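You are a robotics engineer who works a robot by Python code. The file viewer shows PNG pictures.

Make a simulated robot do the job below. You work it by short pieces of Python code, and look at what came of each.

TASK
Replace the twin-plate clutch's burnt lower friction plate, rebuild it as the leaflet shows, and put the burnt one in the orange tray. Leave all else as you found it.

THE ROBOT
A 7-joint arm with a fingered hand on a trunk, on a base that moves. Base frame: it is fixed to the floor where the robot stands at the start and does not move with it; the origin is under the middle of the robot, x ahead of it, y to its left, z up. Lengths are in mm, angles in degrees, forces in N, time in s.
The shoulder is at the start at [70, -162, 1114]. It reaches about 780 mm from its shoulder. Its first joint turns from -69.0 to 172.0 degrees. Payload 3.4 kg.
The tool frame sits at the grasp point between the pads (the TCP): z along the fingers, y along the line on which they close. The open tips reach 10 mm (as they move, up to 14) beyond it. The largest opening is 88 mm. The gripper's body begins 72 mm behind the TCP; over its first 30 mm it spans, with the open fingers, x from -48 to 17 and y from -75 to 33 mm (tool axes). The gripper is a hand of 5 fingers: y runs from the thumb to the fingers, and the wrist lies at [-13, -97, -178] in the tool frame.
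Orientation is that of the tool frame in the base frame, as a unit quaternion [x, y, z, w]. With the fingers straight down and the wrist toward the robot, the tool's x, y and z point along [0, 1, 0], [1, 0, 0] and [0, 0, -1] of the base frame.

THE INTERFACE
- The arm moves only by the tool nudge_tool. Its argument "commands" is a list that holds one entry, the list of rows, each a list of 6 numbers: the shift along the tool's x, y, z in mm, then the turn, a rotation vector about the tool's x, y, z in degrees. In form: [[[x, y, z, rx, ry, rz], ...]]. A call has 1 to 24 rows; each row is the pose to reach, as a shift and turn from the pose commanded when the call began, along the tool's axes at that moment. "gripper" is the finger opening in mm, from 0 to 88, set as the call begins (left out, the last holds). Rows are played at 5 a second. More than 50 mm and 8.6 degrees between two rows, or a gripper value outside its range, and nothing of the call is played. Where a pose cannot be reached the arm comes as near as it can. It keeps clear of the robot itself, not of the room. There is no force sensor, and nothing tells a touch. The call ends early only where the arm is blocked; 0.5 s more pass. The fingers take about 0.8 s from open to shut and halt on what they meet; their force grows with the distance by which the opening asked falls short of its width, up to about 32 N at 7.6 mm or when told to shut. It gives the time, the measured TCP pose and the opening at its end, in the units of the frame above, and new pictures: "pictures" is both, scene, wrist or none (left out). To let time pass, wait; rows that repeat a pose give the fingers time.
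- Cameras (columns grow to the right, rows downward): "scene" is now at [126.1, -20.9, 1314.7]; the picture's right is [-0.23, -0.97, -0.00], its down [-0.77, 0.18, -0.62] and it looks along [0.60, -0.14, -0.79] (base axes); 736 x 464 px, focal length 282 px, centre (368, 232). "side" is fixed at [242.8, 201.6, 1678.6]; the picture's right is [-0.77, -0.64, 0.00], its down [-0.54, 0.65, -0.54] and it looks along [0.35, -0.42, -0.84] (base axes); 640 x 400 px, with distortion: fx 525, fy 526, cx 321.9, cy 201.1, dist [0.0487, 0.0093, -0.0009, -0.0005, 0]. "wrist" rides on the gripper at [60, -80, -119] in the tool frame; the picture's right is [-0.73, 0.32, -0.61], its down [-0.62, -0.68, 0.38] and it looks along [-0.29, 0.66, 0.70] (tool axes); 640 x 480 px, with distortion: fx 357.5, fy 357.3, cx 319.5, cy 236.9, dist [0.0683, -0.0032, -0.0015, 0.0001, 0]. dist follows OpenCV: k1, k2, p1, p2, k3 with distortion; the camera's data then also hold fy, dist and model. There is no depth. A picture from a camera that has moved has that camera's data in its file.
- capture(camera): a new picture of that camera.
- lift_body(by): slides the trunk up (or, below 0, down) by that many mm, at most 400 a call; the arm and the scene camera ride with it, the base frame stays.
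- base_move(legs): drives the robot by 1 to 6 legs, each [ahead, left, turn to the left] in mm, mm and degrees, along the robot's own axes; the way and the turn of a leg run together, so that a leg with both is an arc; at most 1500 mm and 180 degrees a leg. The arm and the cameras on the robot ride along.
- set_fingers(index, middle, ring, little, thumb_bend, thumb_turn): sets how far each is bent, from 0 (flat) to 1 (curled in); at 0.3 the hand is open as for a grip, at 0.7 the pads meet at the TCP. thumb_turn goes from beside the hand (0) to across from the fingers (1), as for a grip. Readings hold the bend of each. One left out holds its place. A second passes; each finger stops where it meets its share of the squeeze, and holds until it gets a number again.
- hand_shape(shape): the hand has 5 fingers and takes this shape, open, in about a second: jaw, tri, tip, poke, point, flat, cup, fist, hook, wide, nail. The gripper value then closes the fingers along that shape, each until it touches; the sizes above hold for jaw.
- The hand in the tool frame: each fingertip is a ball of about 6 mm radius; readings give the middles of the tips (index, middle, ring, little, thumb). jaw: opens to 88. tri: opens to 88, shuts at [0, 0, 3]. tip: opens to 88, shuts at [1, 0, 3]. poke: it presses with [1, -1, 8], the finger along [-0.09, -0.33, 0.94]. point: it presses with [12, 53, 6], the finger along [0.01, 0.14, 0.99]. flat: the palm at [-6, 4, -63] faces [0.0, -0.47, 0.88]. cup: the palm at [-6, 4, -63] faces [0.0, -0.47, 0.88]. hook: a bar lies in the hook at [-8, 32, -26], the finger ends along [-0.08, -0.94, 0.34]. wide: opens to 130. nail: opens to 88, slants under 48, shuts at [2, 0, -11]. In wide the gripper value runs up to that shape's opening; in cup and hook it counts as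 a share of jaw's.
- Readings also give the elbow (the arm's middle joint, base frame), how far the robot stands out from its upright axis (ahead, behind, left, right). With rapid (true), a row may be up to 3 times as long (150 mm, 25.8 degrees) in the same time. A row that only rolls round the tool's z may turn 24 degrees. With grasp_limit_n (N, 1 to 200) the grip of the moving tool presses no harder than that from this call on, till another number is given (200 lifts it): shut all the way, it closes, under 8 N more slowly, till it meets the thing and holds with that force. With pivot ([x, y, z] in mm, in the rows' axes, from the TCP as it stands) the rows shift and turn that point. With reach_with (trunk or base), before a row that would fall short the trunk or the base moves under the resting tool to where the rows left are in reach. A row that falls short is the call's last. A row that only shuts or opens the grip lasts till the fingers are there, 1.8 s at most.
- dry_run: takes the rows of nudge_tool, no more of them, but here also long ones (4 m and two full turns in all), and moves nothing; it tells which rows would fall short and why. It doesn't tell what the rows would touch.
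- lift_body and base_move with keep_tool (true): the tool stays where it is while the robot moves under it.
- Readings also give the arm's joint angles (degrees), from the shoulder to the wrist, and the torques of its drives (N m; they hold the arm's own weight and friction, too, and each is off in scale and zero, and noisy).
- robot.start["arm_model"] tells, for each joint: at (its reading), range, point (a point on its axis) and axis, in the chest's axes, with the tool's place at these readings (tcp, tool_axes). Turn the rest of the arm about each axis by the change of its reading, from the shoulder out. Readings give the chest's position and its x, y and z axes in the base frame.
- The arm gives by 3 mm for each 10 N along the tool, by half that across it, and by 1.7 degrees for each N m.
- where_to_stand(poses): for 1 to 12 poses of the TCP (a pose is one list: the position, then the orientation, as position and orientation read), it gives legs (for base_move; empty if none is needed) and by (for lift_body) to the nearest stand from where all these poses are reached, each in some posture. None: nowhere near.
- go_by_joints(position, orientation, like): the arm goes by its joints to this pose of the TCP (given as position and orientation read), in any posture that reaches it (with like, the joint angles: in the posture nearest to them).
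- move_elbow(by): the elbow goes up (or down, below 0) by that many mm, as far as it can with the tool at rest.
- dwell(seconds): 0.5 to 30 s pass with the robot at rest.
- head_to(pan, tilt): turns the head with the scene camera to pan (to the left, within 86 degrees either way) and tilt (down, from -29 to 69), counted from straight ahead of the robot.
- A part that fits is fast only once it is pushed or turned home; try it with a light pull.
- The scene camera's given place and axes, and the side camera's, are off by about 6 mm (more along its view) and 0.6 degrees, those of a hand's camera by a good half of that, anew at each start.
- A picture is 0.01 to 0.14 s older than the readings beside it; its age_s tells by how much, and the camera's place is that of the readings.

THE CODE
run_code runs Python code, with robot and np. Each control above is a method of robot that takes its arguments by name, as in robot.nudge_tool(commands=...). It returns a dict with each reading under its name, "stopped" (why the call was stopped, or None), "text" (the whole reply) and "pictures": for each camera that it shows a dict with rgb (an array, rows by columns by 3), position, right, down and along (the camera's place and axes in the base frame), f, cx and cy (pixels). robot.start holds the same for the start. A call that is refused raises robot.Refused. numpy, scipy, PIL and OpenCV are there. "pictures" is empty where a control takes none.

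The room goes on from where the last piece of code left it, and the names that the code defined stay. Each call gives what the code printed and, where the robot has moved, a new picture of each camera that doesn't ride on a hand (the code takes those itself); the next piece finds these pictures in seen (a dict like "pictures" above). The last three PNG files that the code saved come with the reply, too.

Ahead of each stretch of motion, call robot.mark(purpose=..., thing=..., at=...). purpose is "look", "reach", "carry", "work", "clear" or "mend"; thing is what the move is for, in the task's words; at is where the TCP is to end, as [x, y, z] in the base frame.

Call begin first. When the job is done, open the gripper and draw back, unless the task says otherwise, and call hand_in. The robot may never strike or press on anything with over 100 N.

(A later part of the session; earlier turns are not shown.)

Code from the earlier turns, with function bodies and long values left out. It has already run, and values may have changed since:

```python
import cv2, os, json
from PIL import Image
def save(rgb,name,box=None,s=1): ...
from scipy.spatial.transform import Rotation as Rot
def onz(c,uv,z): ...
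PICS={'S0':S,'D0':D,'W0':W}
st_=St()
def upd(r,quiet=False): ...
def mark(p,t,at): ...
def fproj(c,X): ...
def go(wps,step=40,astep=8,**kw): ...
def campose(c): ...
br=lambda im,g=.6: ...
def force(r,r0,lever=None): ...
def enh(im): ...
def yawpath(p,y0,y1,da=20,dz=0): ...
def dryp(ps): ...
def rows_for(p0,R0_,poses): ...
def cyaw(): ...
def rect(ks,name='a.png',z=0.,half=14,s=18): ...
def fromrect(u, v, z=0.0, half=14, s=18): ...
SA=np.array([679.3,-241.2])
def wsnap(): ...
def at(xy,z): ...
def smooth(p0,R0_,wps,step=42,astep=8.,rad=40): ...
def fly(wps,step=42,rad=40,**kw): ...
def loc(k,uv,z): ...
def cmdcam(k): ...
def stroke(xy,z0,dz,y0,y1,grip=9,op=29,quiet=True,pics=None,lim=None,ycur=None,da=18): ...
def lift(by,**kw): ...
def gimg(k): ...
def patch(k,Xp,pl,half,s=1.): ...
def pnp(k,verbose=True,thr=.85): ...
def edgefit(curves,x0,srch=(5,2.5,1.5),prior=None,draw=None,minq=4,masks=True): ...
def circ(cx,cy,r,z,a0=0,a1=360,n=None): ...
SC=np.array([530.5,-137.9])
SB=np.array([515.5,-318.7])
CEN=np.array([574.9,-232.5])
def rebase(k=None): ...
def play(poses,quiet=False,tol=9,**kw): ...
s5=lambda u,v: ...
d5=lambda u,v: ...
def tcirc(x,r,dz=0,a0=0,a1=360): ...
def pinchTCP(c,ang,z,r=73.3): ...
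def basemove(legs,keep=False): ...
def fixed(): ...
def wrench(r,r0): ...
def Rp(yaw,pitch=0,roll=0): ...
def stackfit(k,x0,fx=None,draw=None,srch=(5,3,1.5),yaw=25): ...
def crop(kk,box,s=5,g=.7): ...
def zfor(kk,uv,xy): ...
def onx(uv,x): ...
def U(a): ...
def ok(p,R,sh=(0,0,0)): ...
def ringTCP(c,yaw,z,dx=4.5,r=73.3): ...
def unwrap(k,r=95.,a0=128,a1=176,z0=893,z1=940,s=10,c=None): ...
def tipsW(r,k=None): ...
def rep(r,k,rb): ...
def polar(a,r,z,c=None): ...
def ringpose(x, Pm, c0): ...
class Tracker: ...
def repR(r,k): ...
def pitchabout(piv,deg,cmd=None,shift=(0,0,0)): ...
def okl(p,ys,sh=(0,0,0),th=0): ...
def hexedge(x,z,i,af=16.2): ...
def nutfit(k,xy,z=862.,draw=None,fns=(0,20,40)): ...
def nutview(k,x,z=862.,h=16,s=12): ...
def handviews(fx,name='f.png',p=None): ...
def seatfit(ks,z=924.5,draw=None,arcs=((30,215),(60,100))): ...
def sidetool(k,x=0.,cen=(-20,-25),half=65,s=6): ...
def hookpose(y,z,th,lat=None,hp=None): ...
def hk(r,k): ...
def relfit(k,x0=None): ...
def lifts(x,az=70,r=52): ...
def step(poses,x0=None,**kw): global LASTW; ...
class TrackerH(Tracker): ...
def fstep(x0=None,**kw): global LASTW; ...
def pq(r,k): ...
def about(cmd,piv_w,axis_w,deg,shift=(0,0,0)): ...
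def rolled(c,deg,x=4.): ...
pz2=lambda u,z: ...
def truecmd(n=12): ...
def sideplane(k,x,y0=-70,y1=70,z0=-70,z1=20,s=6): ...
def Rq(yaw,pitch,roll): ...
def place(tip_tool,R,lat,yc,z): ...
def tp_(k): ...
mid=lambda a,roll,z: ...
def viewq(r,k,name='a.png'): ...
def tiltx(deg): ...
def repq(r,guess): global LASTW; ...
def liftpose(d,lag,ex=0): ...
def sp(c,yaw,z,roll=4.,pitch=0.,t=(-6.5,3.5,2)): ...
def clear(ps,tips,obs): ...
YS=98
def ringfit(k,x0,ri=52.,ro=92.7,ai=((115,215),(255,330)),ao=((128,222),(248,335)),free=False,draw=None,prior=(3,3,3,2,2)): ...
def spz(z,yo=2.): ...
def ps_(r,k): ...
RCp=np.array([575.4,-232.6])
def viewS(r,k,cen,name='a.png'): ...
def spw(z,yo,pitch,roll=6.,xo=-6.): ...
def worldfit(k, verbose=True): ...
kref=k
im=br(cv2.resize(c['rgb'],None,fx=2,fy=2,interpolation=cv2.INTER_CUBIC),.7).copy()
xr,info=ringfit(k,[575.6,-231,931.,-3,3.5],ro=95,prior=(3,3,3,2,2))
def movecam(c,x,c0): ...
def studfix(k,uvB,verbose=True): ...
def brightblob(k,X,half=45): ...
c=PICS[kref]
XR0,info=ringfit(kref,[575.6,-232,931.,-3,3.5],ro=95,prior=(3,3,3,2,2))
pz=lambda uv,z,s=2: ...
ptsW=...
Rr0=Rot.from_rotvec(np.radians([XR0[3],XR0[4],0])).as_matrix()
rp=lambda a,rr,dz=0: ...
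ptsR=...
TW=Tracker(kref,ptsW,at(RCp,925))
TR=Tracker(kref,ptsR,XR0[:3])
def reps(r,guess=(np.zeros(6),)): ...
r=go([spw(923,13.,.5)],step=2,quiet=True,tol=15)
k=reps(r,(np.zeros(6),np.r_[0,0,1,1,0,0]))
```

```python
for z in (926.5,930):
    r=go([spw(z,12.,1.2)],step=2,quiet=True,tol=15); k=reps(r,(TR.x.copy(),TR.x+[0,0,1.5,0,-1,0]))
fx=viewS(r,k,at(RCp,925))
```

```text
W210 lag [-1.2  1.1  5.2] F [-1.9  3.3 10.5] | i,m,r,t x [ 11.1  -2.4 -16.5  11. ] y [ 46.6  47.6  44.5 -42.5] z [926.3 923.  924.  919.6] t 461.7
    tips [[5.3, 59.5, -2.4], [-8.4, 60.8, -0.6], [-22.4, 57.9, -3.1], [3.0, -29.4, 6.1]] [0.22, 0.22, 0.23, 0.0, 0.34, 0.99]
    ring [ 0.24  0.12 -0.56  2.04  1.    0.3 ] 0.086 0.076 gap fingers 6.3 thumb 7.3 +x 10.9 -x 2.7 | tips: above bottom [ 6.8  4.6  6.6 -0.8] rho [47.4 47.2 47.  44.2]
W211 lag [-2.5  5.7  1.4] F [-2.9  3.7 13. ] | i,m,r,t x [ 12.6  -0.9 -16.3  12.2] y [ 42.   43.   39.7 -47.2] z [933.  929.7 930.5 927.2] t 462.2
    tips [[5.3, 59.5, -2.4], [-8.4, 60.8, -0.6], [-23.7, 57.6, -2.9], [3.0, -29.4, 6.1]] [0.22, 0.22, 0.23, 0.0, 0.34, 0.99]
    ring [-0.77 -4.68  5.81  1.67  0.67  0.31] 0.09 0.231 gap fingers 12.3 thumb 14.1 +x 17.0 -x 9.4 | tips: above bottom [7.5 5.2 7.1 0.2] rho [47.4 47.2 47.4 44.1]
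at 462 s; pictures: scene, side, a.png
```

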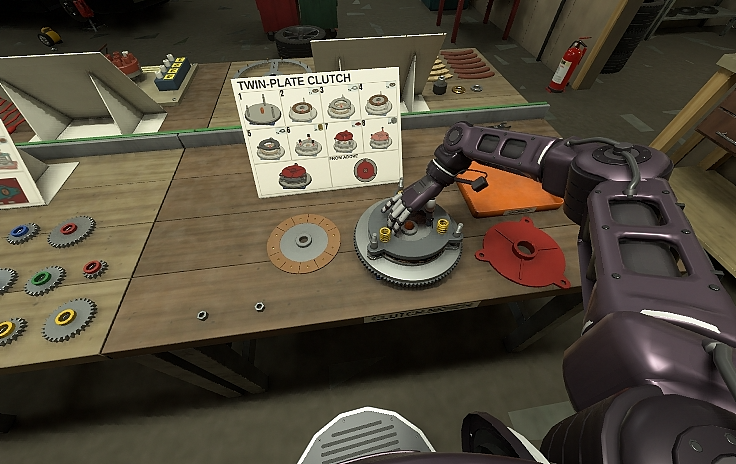

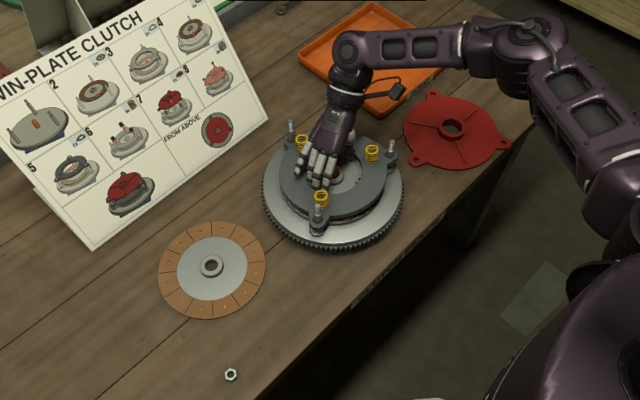

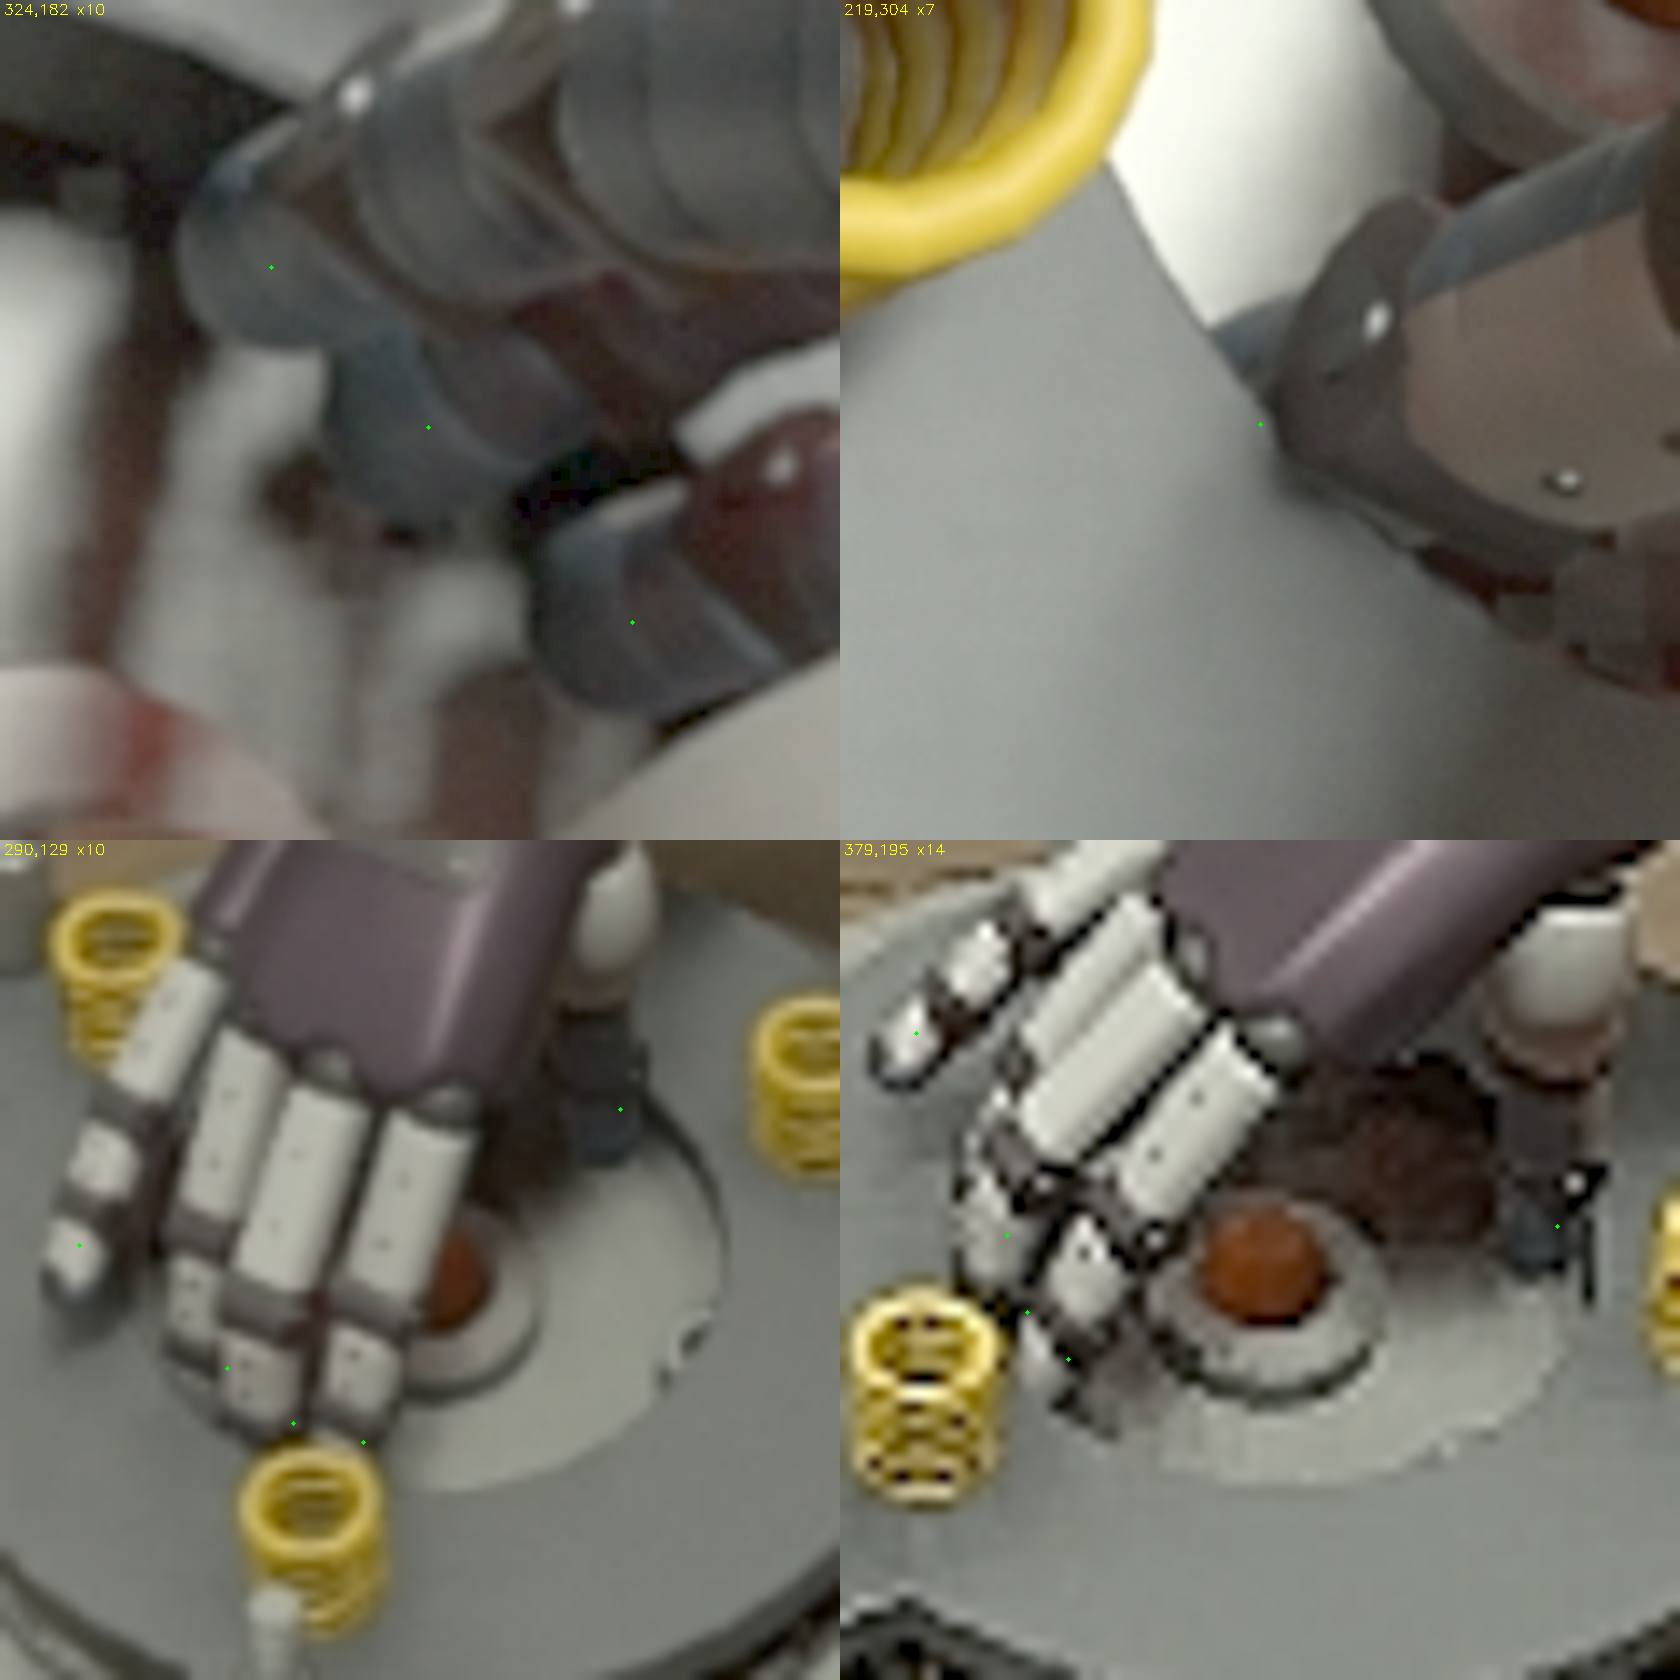

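```python
import inspect
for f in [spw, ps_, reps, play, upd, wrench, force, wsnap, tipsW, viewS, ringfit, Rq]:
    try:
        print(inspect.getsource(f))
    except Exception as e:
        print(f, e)
```

```text
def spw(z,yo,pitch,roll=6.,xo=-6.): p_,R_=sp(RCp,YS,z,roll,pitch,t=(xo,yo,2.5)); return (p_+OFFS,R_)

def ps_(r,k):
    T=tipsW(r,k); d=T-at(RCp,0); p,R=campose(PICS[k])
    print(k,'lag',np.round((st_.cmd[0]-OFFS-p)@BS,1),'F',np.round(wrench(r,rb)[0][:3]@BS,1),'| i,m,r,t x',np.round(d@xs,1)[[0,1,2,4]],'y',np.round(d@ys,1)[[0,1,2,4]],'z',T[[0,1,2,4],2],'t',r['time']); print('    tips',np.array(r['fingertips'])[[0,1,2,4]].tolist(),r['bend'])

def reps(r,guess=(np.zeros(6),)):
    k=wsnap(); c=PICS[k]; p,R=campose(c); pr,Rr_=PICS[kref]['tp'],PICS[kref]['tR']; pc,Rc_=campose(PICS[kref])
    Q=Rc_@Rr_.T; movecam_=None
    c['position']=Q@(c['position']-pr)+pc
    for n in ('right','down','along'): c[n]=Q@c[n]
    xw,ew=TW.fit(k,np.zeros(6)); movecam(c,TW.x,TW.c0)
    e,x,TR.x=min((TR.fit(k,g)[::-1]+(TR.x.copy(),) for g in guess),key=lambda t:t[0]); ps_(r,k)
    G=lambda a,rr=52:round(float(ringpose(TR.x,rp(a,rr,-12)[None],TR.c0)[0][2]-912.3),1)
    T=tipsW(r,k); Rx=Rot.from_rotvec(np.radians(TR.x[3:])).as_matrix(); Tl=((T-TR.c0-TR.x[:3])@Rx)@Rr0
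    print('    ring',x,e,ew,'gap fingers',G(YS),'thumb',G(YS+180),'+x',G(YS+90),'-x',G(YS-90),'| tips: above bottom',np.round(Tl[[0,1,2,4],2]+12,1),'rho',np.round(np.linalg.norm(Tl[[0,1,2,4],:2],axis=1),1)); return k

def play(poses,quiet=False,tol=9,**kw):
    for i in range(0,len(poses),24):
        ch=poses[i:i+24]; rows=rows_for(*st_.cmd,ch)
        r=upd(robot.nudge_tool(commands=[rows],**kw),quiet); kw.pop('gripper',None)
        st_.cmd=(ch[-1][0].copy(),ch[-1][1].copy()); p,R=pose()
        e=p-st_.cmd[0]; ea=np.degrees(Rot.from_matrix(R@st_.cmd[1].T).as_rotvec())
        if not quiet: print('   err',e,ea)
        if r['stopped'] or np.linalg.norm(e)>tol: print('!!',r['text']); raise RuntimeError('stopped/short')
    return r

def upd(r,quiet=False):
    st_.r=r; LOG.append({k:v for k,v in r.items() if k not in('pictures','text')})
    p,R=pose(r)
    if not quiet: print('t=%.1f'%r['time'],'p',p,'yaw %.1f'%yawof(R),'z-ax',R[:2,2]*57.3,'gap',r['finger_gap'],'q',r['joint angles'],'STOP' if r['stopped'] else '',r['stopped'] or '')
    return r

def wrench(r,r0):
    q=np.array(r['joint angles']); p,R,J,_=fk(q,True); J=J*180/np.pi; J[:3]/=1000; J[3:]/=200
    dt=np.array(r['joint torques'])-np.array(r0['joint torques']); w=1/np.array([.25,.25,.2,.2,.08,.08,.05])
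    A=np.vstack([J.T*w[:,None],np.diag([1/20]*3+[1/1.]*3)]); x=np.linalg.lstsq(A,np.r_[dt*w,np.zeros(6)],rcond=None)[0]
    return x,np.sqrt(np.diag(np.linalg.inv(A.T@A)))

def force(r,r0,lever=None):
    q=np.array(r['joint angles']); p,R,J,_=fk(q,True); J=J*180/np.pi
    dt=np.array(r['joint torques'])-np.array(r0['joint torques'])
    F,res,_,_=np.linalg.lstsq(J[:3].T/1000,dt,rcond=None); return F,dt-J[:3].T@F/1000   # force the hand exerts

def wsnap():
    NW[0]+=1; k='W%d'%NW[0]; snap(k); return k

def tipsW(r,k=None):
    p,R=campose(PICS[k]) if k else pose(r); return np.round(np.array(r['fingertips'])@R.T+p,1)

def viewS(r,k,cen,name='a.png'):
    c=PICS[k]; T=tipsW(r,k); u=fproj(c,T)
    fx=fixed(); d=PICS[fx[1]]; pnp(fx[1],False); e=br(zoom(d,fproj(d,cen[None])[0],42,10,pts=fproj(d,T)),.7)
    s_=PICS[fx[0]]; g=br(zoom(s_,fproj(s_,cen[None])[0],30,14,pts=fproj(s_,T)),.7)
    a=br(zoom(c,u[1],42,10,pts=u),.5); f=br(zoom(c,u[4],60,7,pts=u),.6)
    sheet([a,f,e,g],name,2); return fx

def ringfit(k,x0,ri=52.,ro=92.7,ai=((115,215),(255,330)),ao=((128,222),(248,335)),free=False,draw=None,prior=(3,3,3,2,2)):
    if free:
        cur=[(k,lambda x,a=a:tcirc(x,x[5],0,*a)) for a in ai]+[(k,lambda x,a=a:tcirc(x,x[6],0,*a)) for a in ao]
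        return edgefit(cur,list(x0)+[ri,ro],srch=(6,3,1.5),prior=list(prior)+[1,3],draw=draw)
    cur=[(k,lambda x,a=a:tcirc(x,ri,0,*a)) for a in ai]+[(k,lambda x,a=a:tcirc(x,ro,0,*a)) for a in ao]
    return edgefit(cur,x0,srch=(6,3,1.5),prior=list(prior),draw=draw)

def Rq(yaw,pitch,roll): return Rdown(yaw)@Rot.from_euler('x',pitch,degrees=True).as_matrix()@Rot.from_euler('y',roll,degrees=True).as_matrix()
at 462 s; pictures: none, as the robot has not moved
```

```python
r=st_.r
k=wsnap(); ps_(r,k)
fx=viewS(r,k,at(RCp,925))
save(br(PICS[k]['rgb'],.7),'b.png') if False else None
from PIL import Image
Image.fromarray(PICS[k]['rgb']).resize((1280,960),Image.LANCZOS).save('b.png')
Image.fromarray(PICS[kref]['rgb']).resize((1280,960),Image.LANCZOS).save('c.png')
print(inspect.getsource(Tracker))
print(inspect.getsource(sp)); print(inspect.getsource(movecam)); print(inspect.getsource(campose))
```

```text
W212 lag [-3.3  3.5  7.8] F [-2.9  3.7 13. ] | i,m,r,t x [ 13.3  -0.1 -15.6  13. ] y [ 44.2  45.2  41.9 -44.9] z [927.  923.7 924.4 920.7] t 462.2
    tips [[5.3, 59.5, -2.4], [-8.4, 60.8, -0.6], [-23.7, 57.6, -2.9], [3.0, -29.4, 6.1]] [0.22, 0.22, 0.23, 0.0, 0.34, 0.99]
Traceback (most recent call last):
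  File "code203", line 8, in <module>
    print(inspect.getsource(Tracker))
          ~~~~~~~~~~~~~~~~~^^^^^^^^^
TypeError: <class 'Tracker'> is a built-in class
at 462 s; pictures: a.png, b.png, c.png
```

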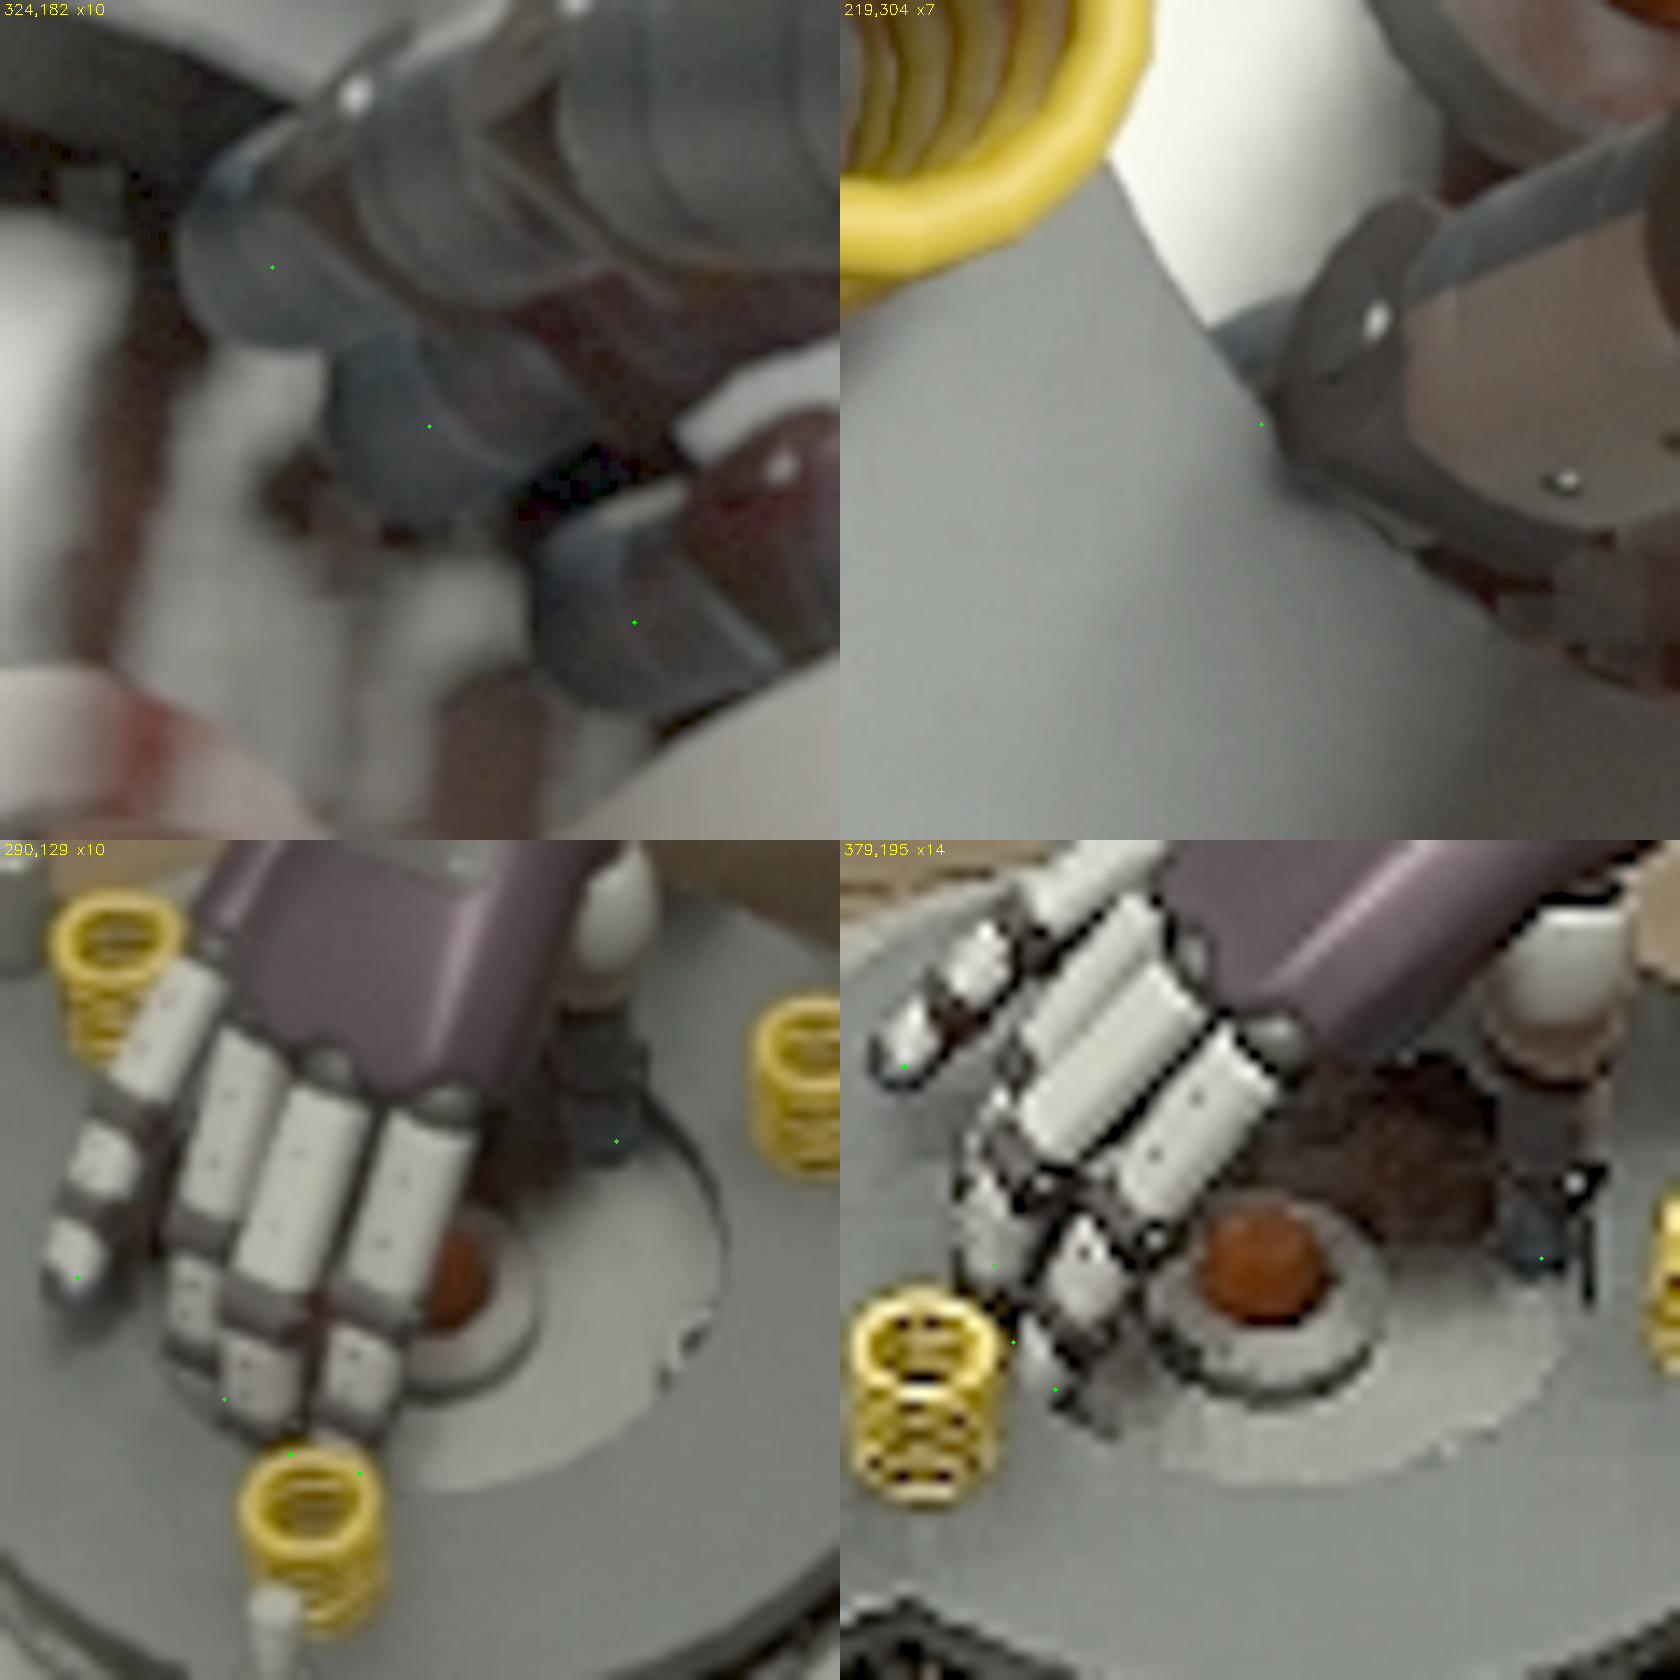

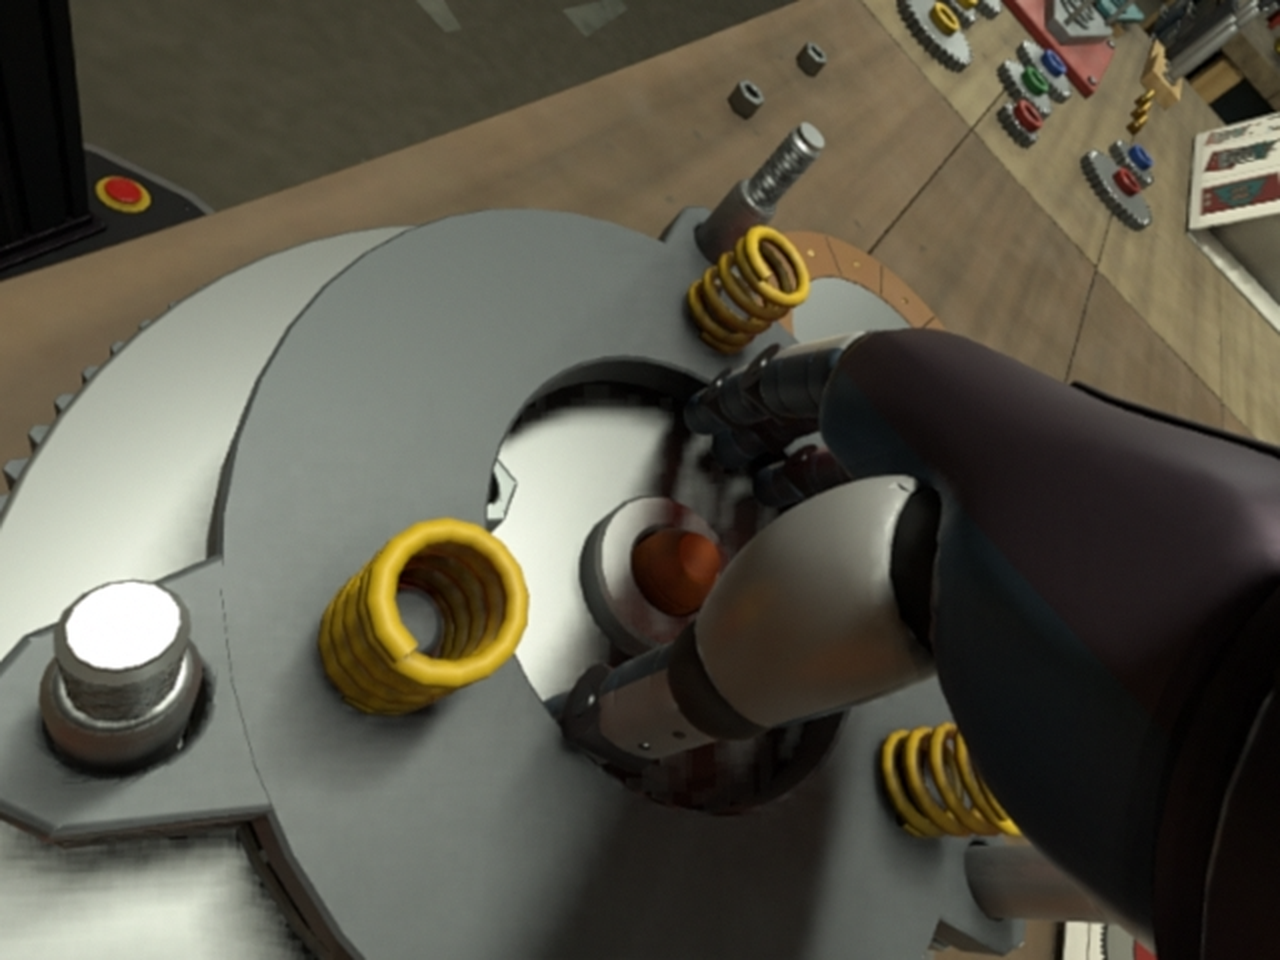

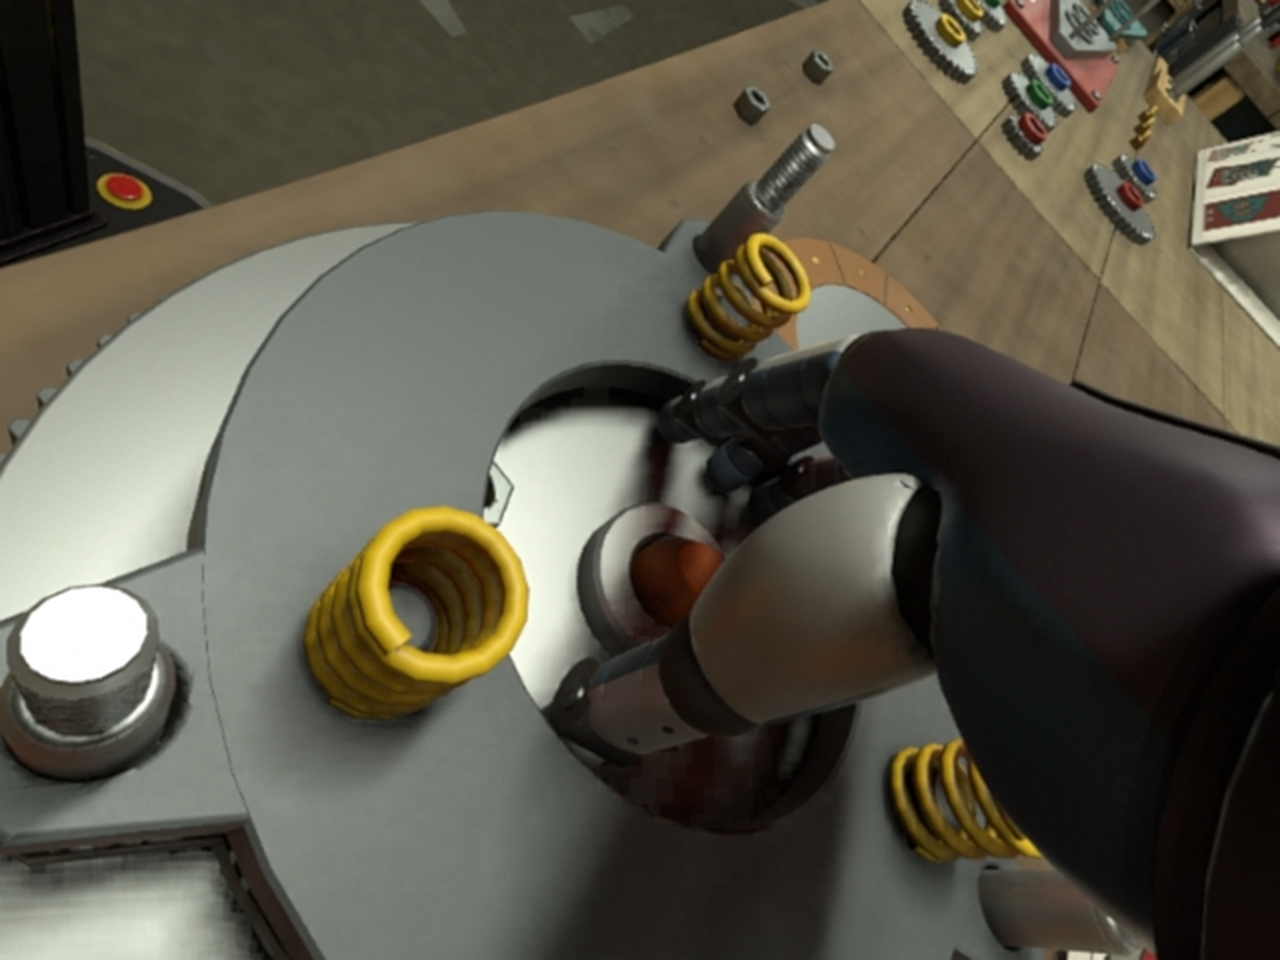

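```python
print(TW.P.round(0).tolist()); print(TR.P.round(0).tolist())
def prepcam(k):
    c=PICS[k]; pr,Rr_=PICS[kref]['tp'],PICS[kref]['tR']; pc,Rc_=campose(PICS[kref]); Q=Rc_@Rr_.T
    c['position']=Q@(c['position']-pr)+pc
    for n in ('right','down','along'): c[n]=Q@c[n]
k='W212'; print('reading pose',campose(PICS[k])[0],'ref reading',PICS[kref]['tp'],'ref corr',campose(PICS[kref])[0])
prepcam(k)
for g in [np.zeros(6),[0,0,-3,0,0,0],[0,0,3,0,0,0],[-1.47,3.85,-6.21,.44,.26,-.09],[0,2,0,0,0,0],[0,-2,0,0,0,0]]:
    print(g,TW.fit(k,g))
import cv2
im=PICS[k]['rgb'].copy(); im=cv2.resize(im,None,fx=2,fy=2,interpolation=cv2.INTER_CUBIC)
im0=cv2.resize(PICS[kref]['rgb'],None,fx=2,fy=2,interpolation=cv2.INTER_CUBIC)
for u in fproj(PICS[k],TW.P): cv2.circle(im,(int(u[0]*2+1),int(u[1]*2+1)),3,(0,255,0),1)
for u in fproj(PICS[kref],TW.P): cv2.circle(im0,(int(u[0]*2+1),int(u[1]*2+1)),3,(0,255,0),1)
Image.fromarray(im).save('a.png'); Image.fromarray(im0).save('b.png')
```

```text
[[513.0, -317.0, 976.0], [518.0, -316.0, 976.0], [514.0, -322.0, 976.0], [519.0, -321.0, 976.0], [530.0, -140.0, 976.0], [484.0, 118.0, 862.0], [493.0, 234.0, 862.0], [555.0, -235.0, 920.0], [557.0, -224.0, 920.0], [564.0, -216.0, 920.0], [561.0, -249.0, 920.0], [548.0, 551.0, 858.0], [677.0, 548.0, 858.0], [668.0, 656.0, 858.0], [681.0, 781.0, 858.0], [820.0, 657.0, 858.0], [839.0, 770.0, 858.0], [572.0, 57.0, 854.0], [599.0, 84.0, 854.0], [636.0, 93.0, 854.0], [458.0, -279.0, 893.0], [453.0, -264.0, 893.0], [461.0, -286.0, 893.0], [449.0, -243.0, 893.0], [450.0, -215.0, 893.0]]
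[[515.0, -159.0, 931.0], [498.0, -178.0, 933.0], [486.0, -199.0, 935.0], [481.0, -224.0, 937.0], [482.0, -248.0, 938.0], [490.0, -272.0, 939.0], [503.0, -293.0, 939.0], [542.0, -192.0, 931.0], [533.0, -202.0, 932.0], [527.0, -214.0, 934.0], [524.0, -227.0, 934.0], [524.0, -241.0, 935.0], [558.0, -281.0, 935.0], [602.0, -277.0, 933.0], [612.0, -269.0, 932.0], [621.0, -258.0, 930.0], [626.0, -246.0, 929.0], [538.0, -318.0, 932.0], [527.0, -325.0, 932.0], [520.0, -157.0, 932.0], [507.0, -295.0, 932.0], [556.0, -165.0, 957.0], [546.0, -156.0, 957.0], [537.0, -165.0, 957.0], [546.0, -175.0, 957.0], [546.0, -289.0, 965.0], [541.0, -281.0, 965.0], [532.0, -281.0, 965.0], [527.0, -289.0, 965.0], [532.0, -298.0, 965.0], [541.0, -298.0, 965.0], [638.0, -236.0, 932.0], [638.0, -236.0, 940.0], [639.0, -235.0, 948.0]]
reading pose [ 568.65 -249.12  925.61] ref reading [ 571.  -244.1  922.6] ref corr [ 570.61 -242.38  922.69]
[0. 0. 0. 0. 0. 0.] (array([-1.43,  3.84, -6.26,  0.44,  0.26, -0.09]), 0.23)
[0, 0, -3, 0, 0, 0] (array([-0.76,  2.05, -6.96,  0.58,  0.61,  0.11]), 0.317)
[0, 0, 3, 0, 0, 0] (array([-2.4 , -1.1 ,  0.17,  0.02, -0.11, -0.07]), 0.078)
[-1.47, 3.85, -6.21, 0.44, 0.26, -0.09] (array([-1.43,  3.84, -6.26,  0.44,  0.26, -0.09]), 0.23)
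[0, 2, 0, 0, 0, 0] (array([-0.91,  4.31, -7.79,  0.63,  0.72,  0.04]), 0.239)
[0, -2, 0, 0, 0, 0] (array([-2.4 , -1.1 ,  0.17,  0.02, -0.11, -0.07]), 0.078)
at 462 s; pictures: a.png, b.png
```

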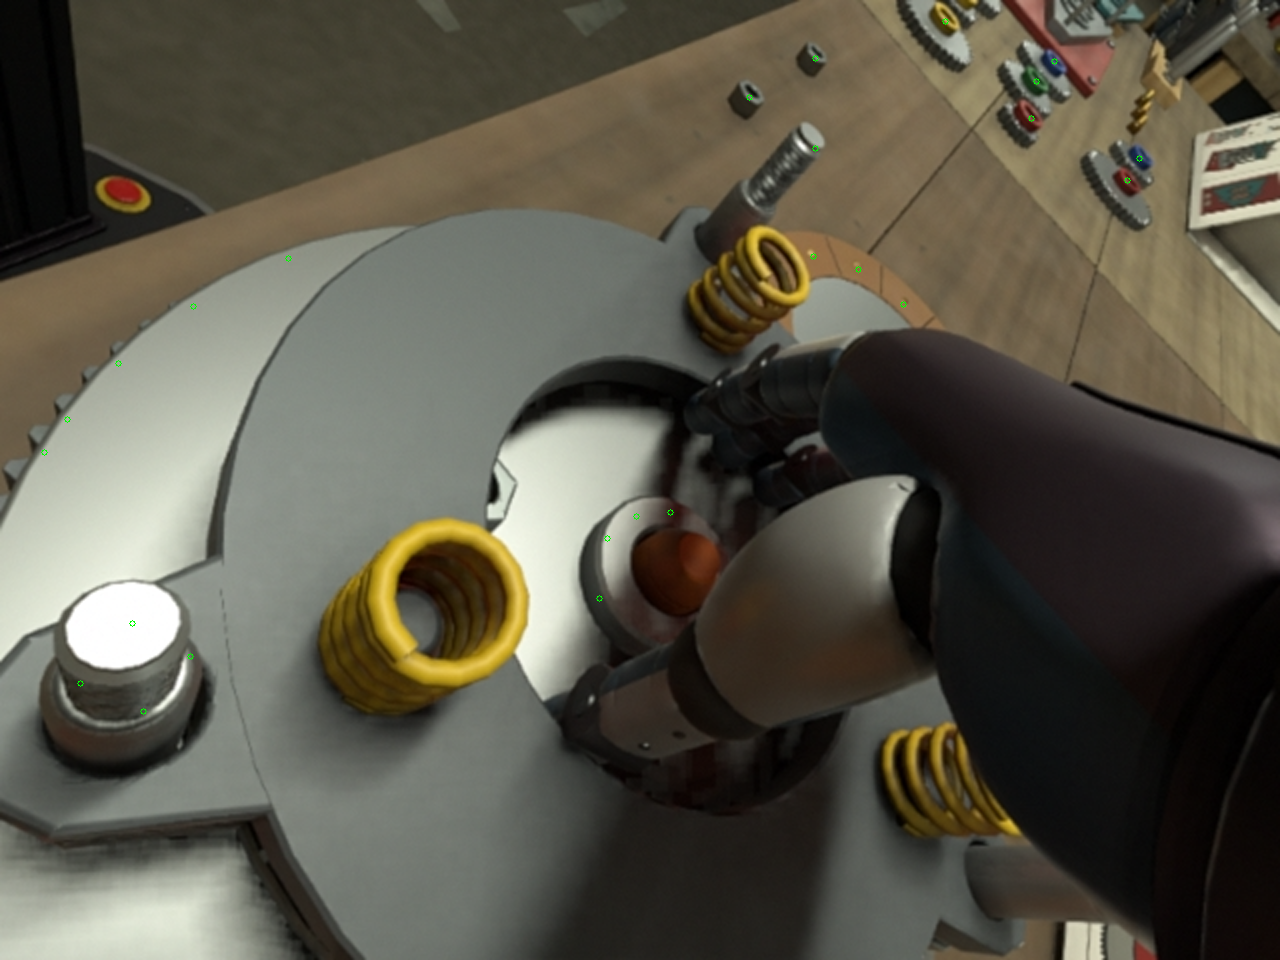

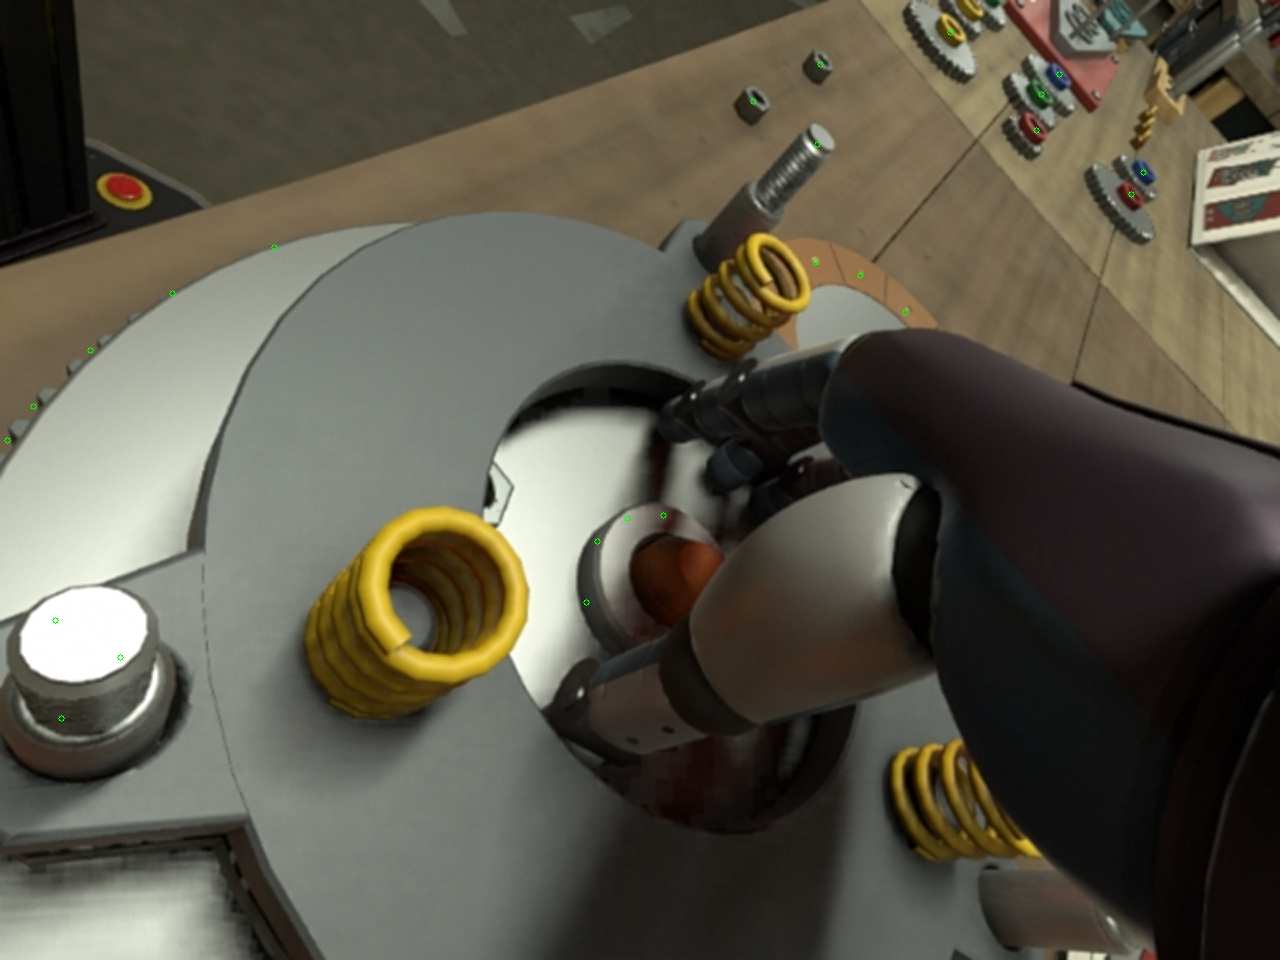

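```python
LASTW=[np.array([-2.4,-1.1,.17,.02,-.11,-.07])]; LASTR=[np.zeros(6)]
def reps(r,guess=None,k=None):
    if k is None: k=wsnap(); prepcam(k)
    c=PICS[k]
    gs=[LASTW[0],np.zeros(6),LASTW[0]+[0,0,2,0,0,0],LASTW[0]+[0,-1.5,0,0,0,0]]
    best=None
    for g in gs:
        x,e=TW.fit(k,g)
        if best is None or e<best[0]: best=(e,x,TW.x.copy())
        if e<.1: break
    ew,xw,TW.x=best; LASTW[0]=TW.x.copy(); movecam(c,TW.x,TW.c0)
    gs=guess or [LASTR[0],LASTR[0]+[0,0,2.5,0,0,0],np.zeros(6)]
    e,x,TR.x=min((TR.fit(k,g)[::-1]+(TR.x.copy(),) for g in gs),key=lambda t:t[0]); LASTR[0]=TR.x.copy(); ps_(r,k)
    G=lambda a,rr=52:round(float(ringpose(TR.x,rp(a,rr,-12)[None],TR.c0)[0][2]-912.3),1)
    T=tipsW(r,k); Rx=Rot.from_rotvec(np.radians(TR.x[3:])).as_matrix(); Tl=((T-TR.c0-TR.x[:3])@Rx)@Rr0
    print('    world',xw,ew,'ring',x,e,'gap fingers',G(YS),'thumb',G(YS+180),'+x',G(YS+90),'-x',G(YS-90),'low edge',min(G(a,92) for a in range(0,360,15)),'| tips: above bottom',np.round(Tl[[0,1,2,4],2]+12,1),'rho',np.round(np.linalg.norm(Tl[[0,1,2,4],:2],axis=1),1)); return k
k=reps(st_.r,k='W212')
TR.x=np.zeros(6); G=lambda a,rr=52:round(float(ringpose(TR.x,rp(a,rr,-12)[None],TR.c0)[0][2]-912.3),1); print([ (a,G(a),G(a,92)) for a in range(8,360,45)])
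```

```text
W212 lag [-0.9  1.   7.8] F [-2.9  3.7 13. ] | i,m,r,t x [ 10.9  -2.5 -18.   10.6] y [ 46.7  47.7  44.4 -42.4] z [927.  923.7 924.4 920.5] t 462.2
    tips [[5.3, 59.5, -2.4], [-8.4, 60.8, -0.6], [-23.7, 57.6, -2.9], [3.0, -29.4, 6.1]] [0.22, 0.22, 0.23, 0.0, 0.34, 0.99]
    world [-2.4  -1.1   0.17  0.02 -0.11 -0.07] 0.078 ring [ 0.22  0.19 -0.6   2.1   1.04  0.29] 0.091 gap fingers 6.3 thumb 7.2 +x 10.9 -x 2.7 low edge -0.5 | tips: above bottom [7.5 5.3 7.2 0.2] rho [47.4 47.2 47.4 44.2]
[(8, 3.9, 1.3), (53, 3.2, -0.0), (98, 4.9, 3.0), (143, 8.1, 8.6), (188, 10.8, 13.5), (233, 11.6, 14.8), (278, 9.9, 11.8), (323, 6.7, 6.2)]
at 462 s; pictures: none, as the robot has not moved
```

```python
mark('carry','pressure ring',spw(933,12.,1.2)[0])
r=play([spw(931.5,12.,1.2),spw(933,12.,1.2)],quiet=True,tol=14)
k=reps(r); fx=viewS(r,k,at(RCp,925))
```

```text
W213 lag [-0.9  1.  10.2] F [-0.9  3.6 18.2] | i,m,r,t x [ 11.   -0.7 -17.9  10.5] y [ 46.7  48.4  44.4 -42.5] z [927.7 923.8 925.  921.1] t 462.9
    tips [[5.3, 59.5, -2.4], [-6.7, 61.4, 0.1], [-23.7, 57.6, -2.9], [3.0, -29.4, 6.1]] [0.22, 0.22, 0.24, 0.0, 0.34, 0.98]
    world [-0.72 -1.05 -0.4   0.05 -0.08 -0.1 ] 0.077 ring [ 0.21  0.22 -0.26  1.97  0.75  0.37] 0.086 gap fingers 6.5 thumb 7.7 +x 11.0 -x 3.3 low edge 0.2 | tips: above bottom [8.  5.  7.5 0.4] rho [47.4 47.8 47.3 44.2]
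at 463 s; pictures: scene, side, a.png
```

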